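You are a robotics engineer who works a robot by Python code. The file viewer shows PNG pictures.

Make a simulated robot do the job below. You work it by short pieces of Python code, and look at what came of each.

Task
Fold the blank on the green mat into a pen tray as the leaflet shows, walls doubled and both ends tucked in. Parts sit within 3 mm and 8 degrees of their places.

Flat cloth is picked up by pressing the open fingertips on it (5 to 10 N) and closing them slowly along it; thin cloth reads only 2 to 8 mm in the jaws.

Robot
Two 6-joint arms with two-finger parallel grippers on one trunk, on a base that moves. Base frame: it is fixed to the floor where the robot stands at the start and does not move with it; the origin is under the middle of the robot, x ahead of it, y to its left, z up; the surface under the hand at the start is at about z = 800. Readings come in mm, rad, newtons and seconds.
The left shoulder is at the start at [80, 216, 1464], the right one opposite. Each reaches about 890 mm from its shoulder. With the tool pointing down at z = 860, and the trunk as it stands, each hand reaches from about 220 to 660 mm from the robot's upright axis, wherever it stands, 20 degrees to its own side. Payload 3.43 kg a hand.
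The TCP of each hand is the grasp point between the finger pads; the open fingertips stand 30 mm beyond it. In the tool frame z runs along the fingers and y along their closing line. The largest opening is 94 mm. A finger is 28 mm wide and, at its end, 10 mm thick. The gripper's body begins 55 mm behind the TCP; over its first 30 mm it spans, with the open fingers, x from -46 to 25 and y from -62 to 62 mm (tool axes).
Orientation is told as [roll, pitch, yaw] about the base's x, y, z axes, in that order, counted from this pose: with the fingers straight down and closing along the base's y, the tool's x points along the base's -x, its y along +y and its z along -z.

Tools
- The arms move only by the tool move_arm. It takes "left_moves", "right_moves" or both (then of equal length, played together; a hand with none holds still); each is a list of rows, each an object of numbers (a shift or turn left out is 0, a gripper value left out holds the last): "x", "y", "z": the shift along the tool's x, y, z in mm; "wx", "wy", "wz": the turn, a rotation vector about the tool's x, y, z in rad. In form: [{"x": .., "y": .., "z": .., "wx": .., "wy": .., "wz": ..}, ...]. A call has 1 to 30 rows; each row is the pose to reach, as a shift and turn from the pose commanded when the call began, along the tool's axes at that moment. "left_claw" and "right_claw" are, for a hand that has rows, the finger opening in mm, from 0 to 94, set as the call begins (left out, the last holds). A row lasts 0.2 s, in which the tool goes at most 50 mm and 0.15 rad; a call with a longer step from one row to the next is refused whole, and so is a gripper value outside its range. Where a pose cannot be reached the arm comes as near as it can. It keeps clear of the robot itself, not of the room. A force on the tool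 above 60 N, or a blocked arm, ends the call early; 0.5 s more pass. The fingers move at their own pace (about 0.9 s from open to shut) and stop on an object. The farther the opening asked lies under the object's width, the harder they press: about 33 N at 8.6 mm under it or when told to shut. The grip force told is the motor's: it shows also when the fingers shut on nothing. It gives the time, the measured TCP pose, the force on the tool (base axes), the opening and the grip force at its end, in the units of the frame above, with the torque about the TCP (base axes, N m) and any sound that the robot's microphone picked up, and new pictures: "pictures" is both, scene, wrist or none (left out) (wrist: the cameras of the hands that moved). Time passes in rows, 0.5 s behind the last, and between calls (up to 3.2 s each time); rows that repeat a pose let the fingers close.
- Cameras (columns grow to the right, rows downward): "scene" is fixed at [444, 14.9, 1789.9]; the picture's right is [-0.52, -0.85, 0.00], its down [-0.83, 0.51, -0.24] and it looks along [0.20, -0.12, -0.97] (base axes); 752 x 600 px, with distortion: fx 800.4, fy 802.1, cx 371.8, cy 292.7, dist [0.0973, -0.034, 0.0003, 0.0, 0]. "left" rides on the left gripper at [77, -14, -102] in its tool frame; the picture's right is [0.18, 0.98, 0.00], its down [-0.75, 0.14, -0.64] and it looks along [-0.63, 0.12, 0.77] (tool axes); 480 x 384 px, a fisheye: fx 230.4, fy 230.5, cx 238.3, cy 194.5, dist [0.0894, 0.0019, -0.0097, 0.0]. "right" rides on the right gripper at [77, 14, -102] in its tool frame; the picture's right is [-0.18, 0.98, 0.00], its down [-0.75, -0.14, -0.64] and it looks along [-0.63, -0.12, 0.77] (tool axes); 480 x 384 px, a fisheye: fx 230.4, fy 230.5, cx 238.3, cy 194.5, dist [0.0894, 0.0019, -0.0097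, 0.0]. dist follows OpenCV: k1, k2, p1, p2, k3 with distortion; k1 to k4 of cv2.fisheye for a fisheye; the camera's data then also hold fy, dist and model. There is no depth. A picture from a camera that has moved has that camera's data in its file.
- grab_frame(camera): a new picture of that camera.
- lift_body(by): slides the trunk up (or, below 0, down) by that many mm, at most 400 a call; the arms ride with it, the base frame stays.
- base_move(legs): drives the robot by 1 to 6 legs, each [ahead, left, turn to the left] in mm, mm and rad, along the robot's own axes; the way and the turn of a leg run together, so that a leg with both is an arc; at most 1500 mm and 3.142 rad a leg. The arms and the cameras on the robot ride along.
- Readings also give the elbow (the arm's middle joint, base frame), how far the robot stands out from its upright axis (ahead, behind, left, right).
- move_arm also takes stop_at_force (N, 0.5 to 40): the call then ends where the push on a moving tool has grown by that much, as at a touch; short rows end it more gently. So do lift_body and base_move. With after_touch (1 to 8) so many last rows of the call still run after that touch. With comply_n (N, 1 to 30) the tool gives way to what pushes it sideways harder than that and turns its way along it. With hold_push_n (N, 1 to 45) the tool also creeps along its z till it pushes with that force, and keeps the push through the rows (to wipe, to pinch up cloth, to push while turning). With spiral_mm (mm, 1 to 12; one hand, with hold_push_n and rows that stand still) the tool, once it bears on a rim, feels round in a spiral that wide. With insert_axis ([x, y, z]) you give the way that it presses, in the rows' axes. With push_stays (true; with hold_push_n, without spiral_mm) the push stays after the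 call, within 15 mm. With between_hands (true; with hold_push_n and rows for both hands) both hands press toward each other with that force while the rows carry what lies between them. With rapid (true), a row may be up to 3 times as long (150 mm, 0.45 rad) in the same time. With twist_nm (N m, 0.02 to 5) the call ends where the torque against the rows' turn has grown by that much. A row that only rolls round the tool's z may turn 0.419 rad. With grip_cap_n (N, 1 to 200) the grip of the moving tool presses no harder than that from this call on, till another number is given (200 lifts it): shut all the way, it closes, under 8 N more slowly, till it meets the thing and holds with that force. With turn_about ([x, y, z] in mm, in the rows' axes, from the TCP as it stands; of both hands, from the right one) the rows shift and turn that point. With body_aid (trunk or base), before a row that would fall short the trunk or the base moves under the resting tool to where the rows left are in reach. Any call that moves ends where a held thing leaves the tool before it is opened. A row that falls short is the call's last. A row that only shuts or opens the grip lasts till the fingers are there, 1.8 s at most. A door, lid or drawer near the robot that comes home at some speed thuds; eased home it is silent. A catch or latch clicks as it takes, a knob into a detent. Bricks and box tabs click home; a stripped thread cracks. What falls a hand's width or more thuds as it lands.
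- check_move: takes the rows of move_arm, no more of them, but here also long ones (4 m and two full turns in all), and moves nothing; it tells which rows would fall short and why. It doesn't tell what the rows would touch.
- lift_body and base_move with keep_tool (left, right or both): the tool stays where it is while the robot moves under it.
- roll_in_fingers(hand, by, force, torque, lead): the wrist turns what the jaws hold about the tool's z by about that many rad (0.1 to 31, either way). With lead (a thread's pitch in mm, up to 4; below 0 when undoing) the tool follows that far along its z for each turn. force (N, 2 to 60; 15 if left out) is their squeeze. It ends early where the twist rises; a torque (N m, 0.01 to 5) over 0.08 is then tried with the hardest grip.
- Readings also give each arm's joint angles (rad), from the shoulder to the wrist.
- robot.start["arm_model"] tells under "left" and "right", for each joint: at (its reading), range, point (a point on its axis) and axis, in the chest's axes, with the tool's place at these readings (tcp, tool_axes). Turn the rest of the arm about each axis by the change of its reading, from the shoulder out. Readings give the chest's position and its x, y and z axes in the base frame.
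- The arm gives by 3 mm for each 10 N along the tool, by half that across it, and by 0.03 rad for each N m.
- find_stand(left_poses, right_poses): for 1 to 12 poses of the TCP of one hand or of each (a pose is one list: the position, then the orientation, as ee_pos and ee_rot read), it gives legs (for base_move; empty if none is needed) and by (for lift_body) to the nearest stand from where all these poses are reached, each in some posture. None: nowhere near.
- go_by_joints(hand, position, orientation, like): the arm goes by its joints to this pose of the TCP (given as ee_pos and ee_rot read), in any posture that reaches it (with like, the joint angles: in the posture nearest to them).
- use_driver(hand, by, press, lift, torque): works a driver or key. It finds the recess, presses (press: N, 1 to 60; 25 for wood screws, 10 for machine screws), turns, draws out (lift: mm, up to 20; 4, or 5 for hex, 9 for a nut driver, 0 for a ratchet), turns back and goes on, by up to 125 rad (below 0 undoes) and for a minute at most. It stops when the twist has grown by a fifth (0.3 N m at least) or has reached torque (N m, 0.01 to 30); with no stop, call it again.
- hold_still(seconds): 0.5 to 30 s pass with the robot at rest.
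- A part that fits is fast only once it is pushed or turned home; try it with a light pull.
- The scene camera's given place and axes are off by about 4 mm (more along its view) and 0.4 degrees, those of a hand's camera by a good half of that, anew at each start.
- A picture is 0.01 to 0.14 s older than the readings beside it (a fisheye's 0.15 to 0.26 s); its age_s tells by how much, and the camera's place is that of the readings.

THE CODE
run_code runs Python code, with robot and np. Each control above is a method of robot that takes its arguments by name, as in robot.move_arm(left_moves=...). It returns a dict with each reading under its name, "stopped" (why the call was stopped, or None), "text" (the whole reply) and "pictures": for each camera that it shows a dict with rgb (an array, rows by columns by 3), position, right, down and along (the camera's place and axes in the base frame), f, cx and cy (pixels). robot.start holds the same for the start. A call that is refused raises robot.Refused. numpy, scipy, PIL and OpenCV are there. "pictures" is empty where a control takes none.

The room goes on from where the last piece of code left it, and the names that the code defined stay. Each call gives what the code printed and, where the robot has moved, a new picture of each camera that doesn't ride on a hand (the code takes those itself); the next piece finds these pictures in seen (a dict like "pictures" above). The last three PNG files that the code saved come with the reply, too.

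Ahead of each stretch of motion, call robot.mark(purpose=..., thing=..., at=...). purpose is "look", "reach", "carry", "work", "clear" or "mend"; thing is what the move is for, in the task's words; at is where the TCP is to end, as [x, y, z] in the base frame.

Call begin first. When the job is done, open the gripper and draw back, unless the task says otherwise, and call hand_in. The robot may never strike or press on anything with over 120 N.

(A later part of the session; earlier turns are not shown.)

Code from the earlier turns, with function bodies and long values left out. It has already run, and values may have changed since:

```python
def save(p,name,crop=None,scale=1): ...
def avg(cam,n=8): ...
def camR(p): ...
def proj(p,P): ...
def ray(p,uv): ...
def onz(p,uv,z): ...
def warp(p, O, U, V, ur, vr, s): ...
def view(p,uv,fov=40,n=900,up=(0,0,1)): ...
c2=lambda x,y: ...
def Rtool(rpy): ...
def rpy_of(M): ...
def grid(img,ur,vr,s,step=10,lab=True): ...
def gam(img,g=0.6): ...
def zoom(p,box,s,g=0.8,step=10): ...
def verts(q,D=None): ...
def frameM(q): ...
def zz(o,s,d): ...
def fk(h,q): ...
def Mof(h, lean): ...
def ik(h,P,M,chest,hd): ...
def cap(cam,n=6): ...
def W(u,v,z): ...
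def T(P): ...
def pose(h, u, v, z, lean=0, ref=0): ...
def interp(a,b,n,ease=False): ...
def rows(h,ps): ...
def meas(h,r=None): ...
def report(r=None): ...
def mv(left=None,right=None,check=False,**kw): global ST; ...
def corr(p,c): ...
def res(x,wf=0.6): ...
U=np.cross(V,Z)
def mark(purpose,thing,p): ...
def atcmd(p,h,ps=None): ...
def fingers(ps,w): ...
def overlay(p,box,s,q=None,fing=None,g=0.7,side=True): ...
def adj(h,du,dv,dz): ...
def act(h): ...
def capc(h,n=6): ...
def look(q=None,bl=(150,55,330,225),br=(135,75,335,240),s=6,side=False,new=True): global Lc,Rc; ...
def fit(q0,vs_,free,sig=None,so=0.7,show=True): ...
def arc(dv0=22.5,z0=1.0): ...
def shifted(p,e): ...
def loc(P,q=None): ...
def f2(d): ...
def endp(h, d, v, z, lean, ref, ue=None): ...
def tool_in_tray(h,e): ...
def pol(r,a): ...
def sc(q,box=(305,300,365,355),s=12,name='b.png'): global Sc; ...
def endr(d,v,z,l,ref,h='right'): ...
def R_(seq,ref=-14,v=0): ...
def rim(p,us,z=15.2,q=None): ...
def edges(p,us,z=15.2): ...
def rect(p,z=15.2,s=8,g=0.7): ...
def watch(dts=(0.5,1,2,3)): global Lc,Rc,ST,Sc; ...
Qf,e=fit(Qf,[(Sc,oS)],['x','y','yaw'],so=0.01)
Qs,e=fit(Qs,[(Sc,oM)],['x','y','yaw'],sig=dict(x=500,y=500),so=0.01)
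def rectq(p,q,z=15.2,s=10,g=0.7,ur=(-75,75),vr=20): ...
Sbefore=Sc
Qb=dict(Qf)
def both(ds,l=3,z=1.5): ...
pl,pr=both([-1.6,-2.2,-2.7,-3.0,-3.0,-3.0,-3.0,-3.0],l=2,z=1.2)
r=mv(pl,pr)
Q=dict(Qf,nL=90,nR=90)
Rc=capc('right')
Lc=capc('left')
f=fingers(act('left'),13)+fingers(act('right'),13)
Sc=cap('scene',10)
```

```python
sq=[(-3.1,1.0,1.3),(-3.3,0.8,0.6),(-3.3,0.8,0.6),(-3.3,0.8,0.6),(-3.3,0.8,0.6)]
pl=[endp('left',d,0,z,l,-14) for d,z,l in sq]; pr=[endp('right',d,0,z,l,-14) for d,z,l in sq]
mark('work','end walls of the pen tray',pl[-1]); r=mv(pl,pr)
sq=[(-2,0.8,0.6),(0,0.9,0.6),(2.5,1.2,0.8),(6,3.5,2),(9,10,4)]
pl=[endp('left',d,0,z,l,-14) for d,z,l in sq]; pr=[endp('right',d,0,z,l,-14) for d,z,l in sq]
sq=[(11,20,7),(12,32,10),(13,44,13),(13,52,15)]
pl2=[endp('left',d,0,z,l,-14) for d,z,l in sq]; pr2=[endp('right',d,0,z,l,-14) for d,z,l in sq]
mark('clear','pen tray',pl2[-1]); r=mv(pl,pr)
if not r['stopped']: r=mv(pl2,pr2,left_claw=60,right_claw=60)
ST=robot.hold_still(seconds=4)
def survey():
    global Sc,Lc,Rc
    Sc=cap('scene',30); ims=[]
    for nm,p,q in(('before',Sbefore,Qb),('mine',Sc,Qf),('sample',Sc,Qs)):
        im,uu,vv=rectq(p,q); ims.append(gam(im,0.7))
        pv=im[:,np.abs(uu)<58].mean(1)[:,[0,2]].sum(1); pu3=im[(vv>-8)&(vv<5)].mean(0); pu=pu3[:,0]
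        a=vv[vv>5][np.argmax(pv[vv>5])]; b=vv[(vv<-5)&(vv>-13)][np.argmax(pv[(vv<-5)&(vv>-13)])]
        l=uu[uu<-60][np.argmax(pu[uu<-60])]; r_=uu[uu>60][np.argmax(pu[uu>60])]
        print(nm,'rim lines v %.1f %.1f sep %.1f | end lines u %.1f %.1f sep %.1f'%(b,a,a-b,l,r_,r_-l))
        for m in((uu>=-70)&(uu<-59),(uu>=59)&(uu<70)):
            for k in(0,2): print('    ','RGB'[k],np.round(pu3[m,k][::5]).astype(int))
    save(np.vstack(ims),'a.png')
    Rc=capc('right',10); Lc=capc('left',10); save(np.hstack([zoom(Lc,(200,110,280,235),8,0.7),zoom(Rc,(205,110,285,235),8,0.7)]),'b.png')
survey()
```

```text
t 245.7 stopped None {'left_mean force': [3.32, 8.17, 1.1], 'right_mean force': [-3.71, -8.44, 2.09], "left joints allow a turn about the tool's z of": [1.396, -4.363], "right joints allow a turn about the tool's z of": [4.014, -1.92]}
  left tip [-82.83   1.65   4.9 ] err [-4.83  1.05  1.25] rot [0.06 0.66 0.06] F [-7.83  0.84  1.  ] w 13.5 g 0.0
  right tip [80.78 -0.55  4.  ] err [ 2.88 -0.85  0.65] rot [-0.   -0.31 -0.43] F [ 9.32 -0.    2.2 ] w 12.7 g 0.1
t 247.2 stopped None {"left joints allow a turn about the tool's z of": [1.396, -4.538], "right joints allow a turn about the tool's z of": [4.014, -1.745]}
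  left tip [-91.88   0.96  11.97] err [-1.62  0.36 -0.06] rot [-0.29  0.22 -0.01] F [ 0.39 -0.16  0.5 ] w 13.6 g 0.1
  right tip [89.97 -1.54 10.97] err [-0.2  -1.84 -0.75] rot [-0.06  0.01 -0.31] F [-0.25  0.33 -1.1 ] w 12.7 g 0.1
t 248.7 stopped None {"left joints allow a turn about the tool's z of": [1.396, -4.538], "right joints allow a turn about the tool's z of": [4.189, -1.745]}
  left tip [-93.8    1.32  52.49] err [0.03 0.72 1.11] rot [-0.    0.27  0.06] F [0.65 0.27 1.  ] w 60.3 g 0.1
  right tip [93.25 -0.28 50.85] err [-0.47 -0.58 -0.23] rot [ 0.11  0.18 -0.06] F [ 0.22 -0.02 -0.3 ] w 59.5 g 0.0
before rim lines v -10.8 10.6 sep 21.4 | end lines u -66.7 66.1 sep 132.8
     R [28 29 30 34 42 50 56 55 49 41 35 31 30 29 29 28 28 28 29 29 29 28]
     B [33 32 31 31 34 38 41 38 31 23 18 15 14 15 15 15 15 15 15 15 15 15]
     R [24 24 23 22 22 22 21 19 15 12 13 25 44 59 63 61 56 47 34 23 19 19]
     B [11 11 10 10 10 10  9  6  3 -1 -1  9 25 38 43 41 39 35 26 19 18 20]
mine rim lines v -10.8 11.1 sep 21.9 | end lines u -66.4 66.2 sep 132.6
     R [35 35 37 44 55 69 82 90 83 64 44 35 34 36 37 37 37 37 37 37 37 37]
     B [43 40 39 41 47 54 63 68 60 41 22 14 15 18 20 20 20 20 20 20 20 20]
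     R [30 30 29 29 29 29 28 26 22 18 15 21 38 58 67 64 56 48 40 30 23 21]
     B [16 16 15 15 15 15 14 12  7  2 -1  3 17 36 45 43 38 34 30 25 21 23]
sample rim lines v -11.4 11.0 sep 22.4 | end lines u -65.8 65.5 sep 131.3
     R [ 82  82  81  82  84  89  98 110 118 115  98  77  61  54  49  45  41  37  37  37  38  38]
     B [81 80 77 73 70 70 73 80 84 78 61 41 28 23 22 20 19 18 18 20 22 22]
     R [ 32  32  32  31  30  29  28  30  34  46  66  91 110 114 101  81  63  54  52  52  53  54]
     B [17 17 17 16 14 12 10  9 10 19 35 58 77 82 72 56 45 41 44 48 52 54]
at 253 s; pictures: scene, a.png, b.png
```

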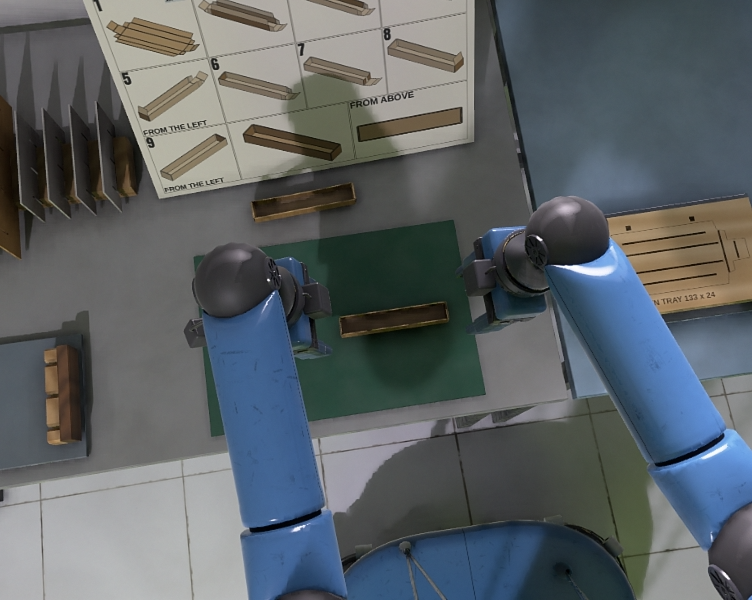

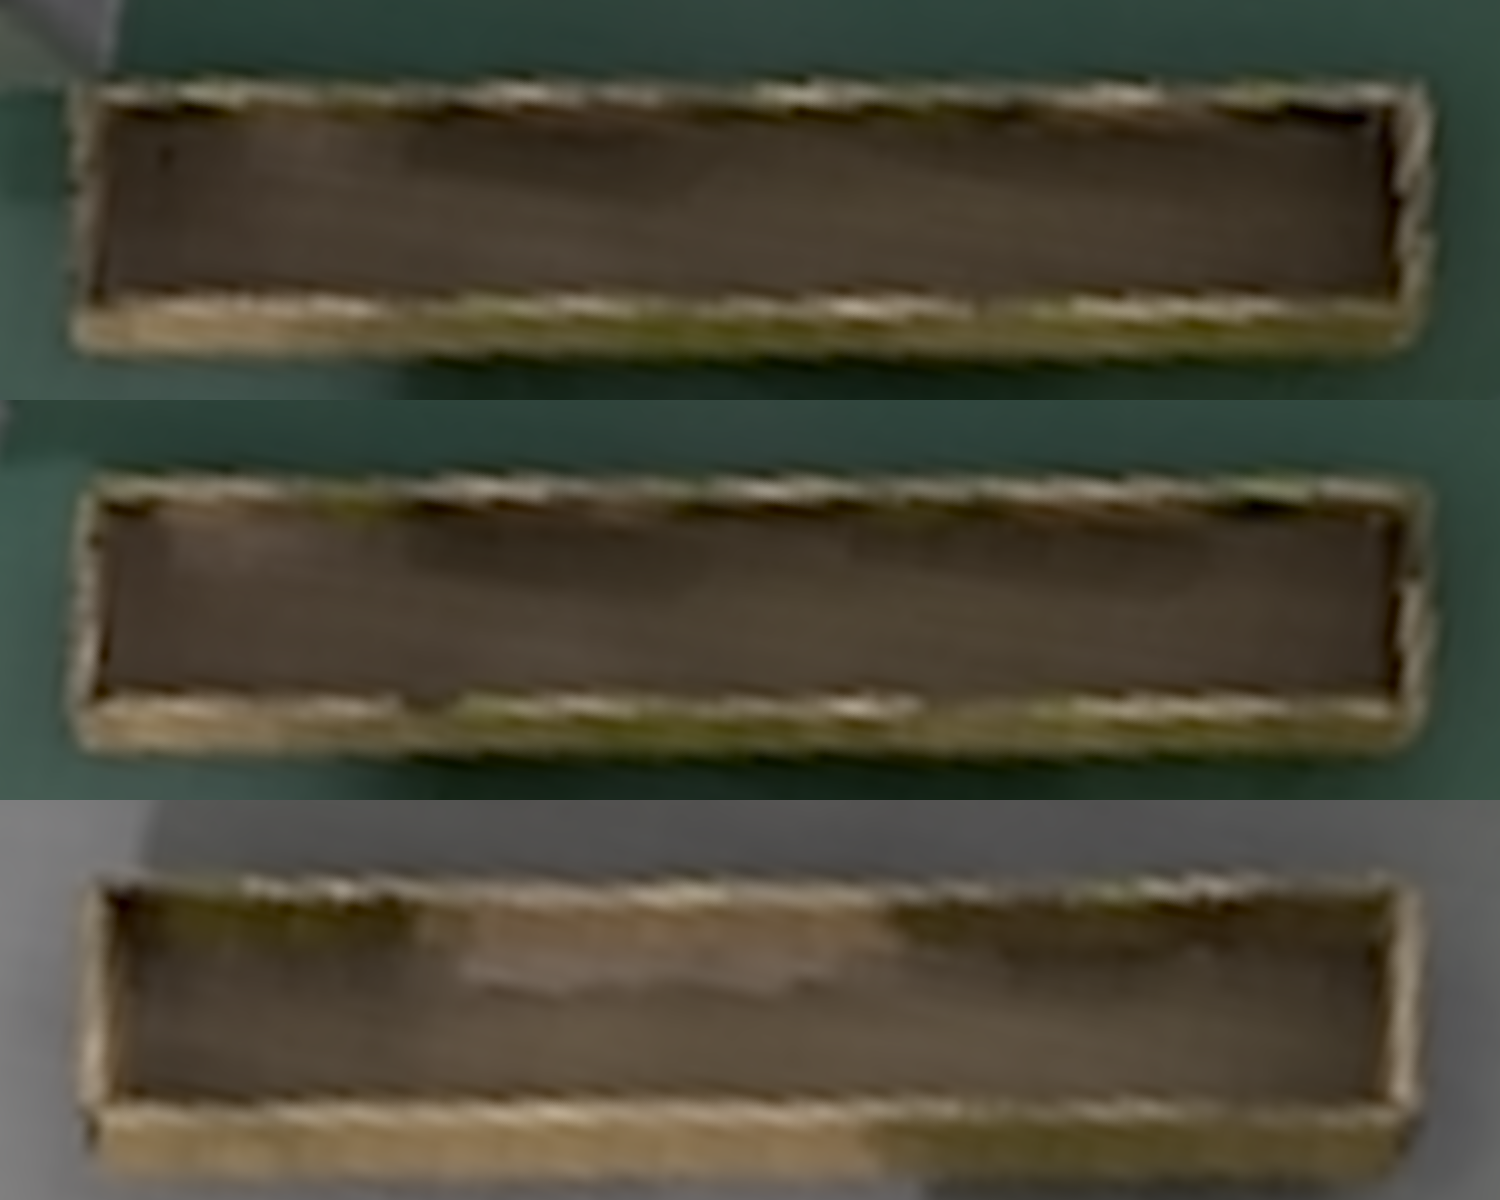

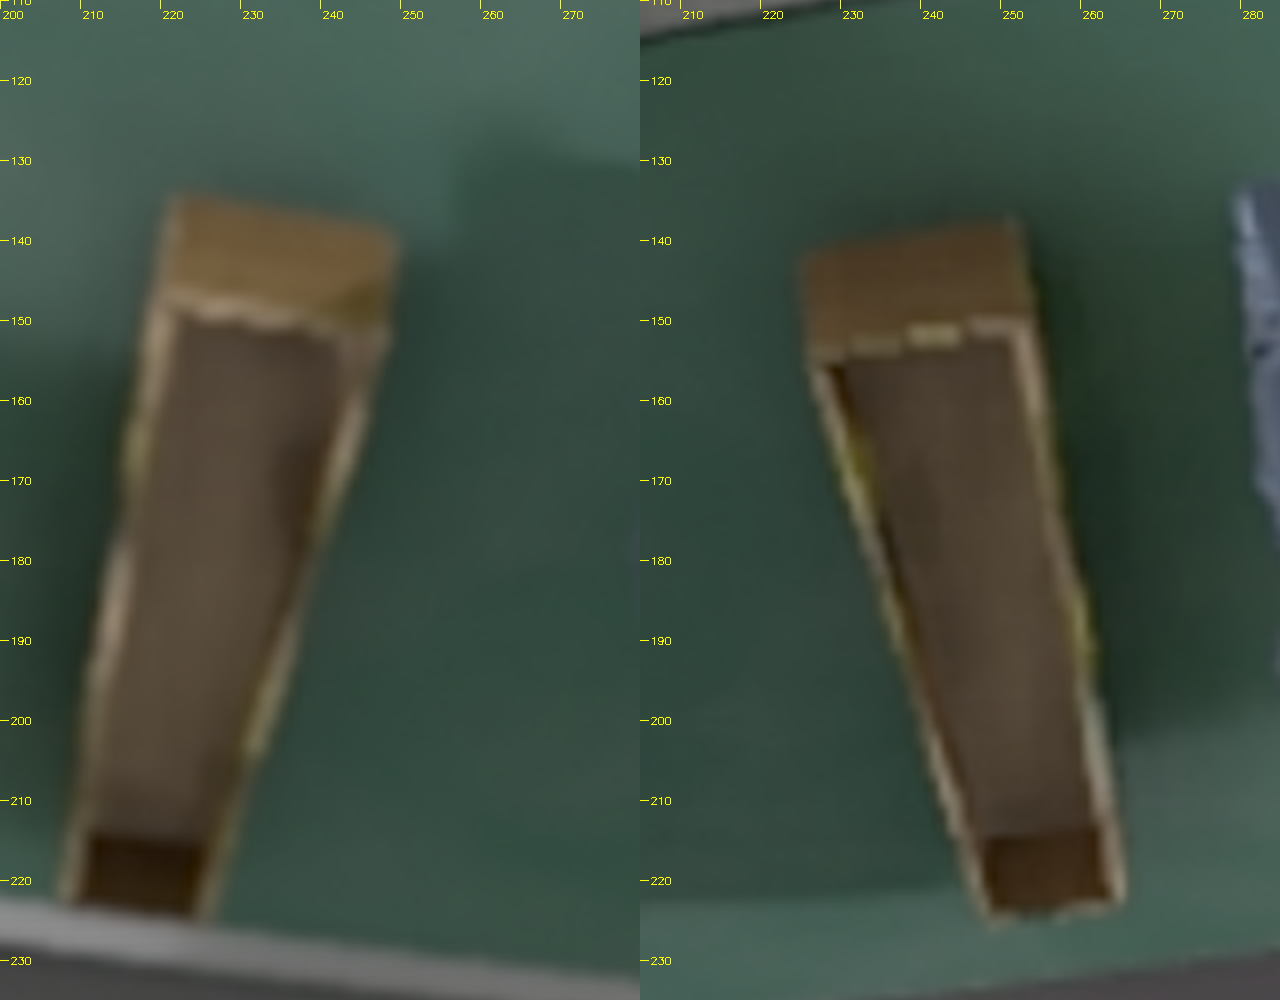

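```python
sq=[(15,60,15),(20,80,14),(27,105,12),(33,127,11),(35,136,10)]
pl=[endp('left',d,-(z-52)*0.4,z,l,-14) for d,z,l in sq]; pr=[endp('right',d,-(z-52)*0.4,z,l,-14) for d,z,l in sq]
mv(pl,pr,check=True)
mark('clear','pen tray',pl[-1]); r=mv(pl,pr,left_claw=80,right_claw=80)
Sbefore=Sc
ST=robot.hold_still(seconds=8); survey()
save(np.hstack([np.asarray(robot.start['pictures']['scene']['rgb']),np.asarray(Sc['raw']['rgb']).astype(np.uint8)]),'b.png')
```

```text
every row is in reach
t 254.2 stopped None {"left joints allow a turn about the tool's z of": [1.396, -4.538], "right joints allow a turn about the tool's z of": [4.014, -1.745]}
  left tip [-116.97  -31.06  136.27] err [-0.88  1.94 -0.3 ] rot [-0.06 -0.14  0.11] F [ 0.57  0.45 -0.3 ] w 80.1 g 0.1
  right tip [115.15 -34.6  136.7 ] err [-0.84 -1.3   0.43] rot [ 0.11  0.43 -0.39] F [-0.12 -0.48 -0.2 ] w 79.6 g 0.0
before rim lines v -10.8 11.1 sep 21.9 | end lines u -66.4 66.2 sep 132.6
     R [35 35 37 44 55 69 82 90 83 64 44 35 34 36 37 37 37 37 37 37 37 37]
     B [43 40 39 41 47 54 63 68 60 41 22 14 15 18 20 20 20 20 20 20 20 20]
     R [30 30 29 29 29 29 28 26 22 18 15 21 38 58 67 64 56 48 40 30 23 21]
     B [16 16 15 15 15 15 14 12  7  2 -1  3 17 36 45 43 38 34 30 25 21 23]
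mine rim lines v -10.7 11.1 sep 21.8 | end lines u -66.3 66.2 sep 132.5
     R [36 36 38 46 58 74 89 98 91 71 49 38 36 38 39 39 39 38 38 38 39 39]
     B [44 41 39 41 48 57 68 73 65 44 24 14 15 17 19 20 20 20 20 20 20 20]
     R [33 32 31 31 31 31 30 28 25 21 19 25 41 59 68 63 56 50 43 34 26 25]
     B [17 17 17 16 16 16 15 13  9  4  1  4 19 37 45 42 38 36 34 29 26 27]
sample rim lines v -11.5 10.8 sep 22.3 | end lines u -65.8 65.5 sep 131.3
     R [ 82  82  81  82  87  97 111 127 136 130 108  82  63  55  51  47  43  40  39  39  40  41]
     B [81 78 75 72 72 75 82 93 98 90 68 43 27 22 21 20 18 18 18 20 21 22]
     R [ 33  33  32  32  31  30  29  30  35  47  67  91 111 115 103  81  63  53  51  52  53  54]
     B [17 17 17 16 14 12 10  9 11 19 36 58 77 83 74 57 44 40 43 48 51 54]
at 262 s; pictures: scene, a.png, b.png
```

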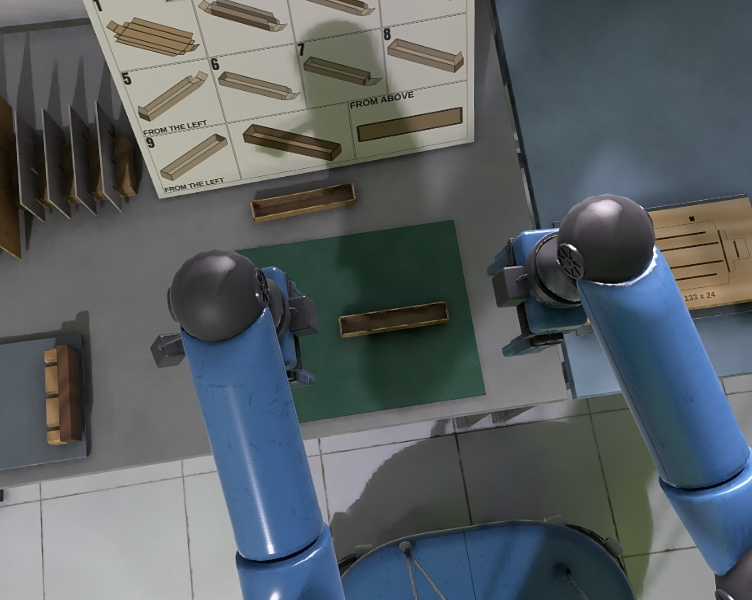

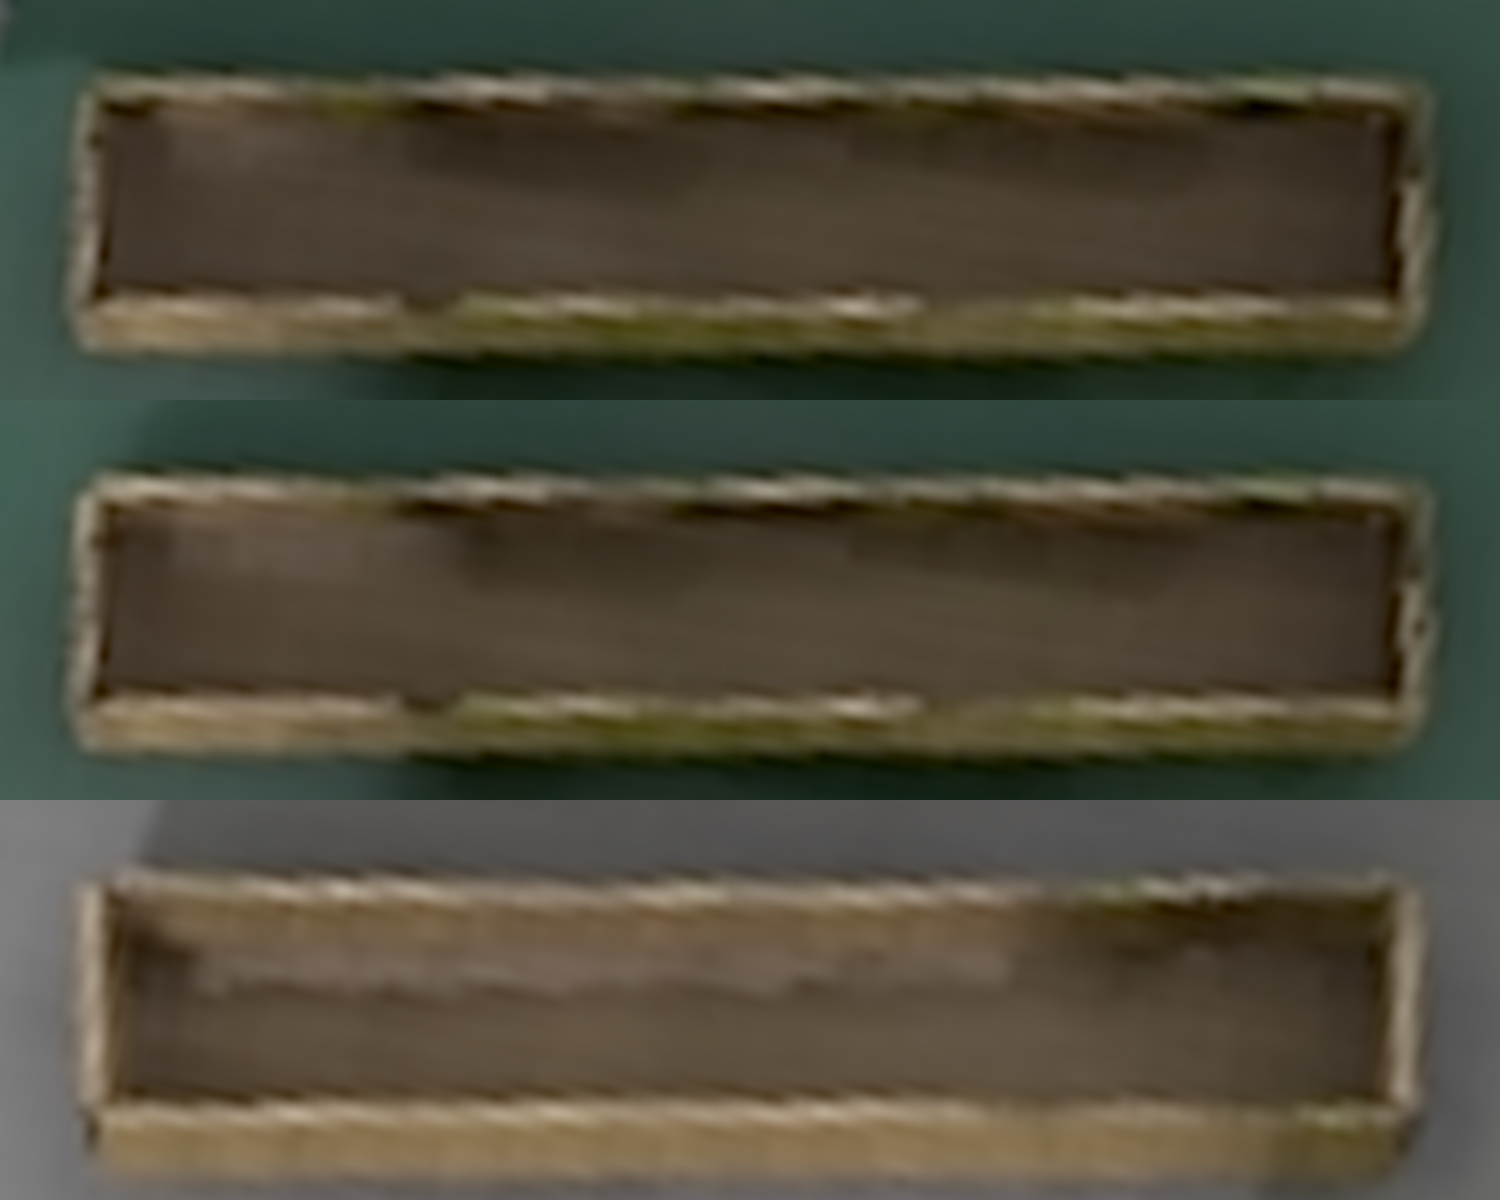

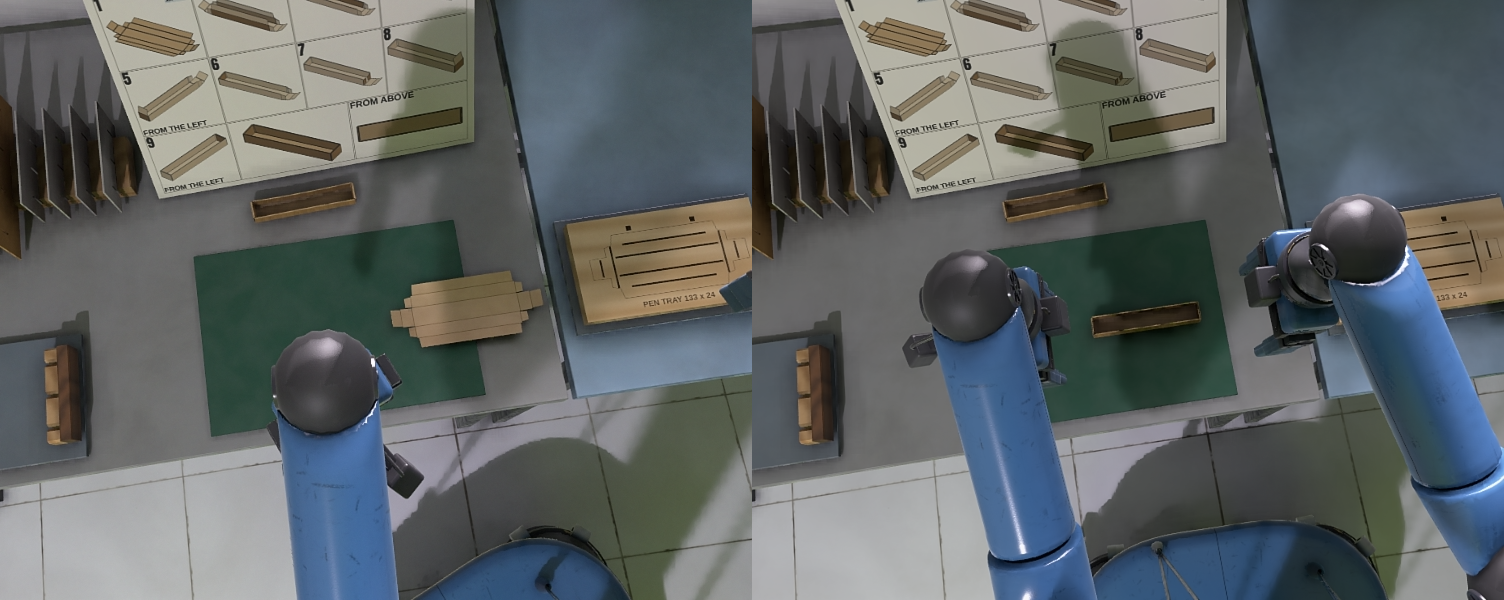

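Request:
hand_in()

```text
Handed in.
```

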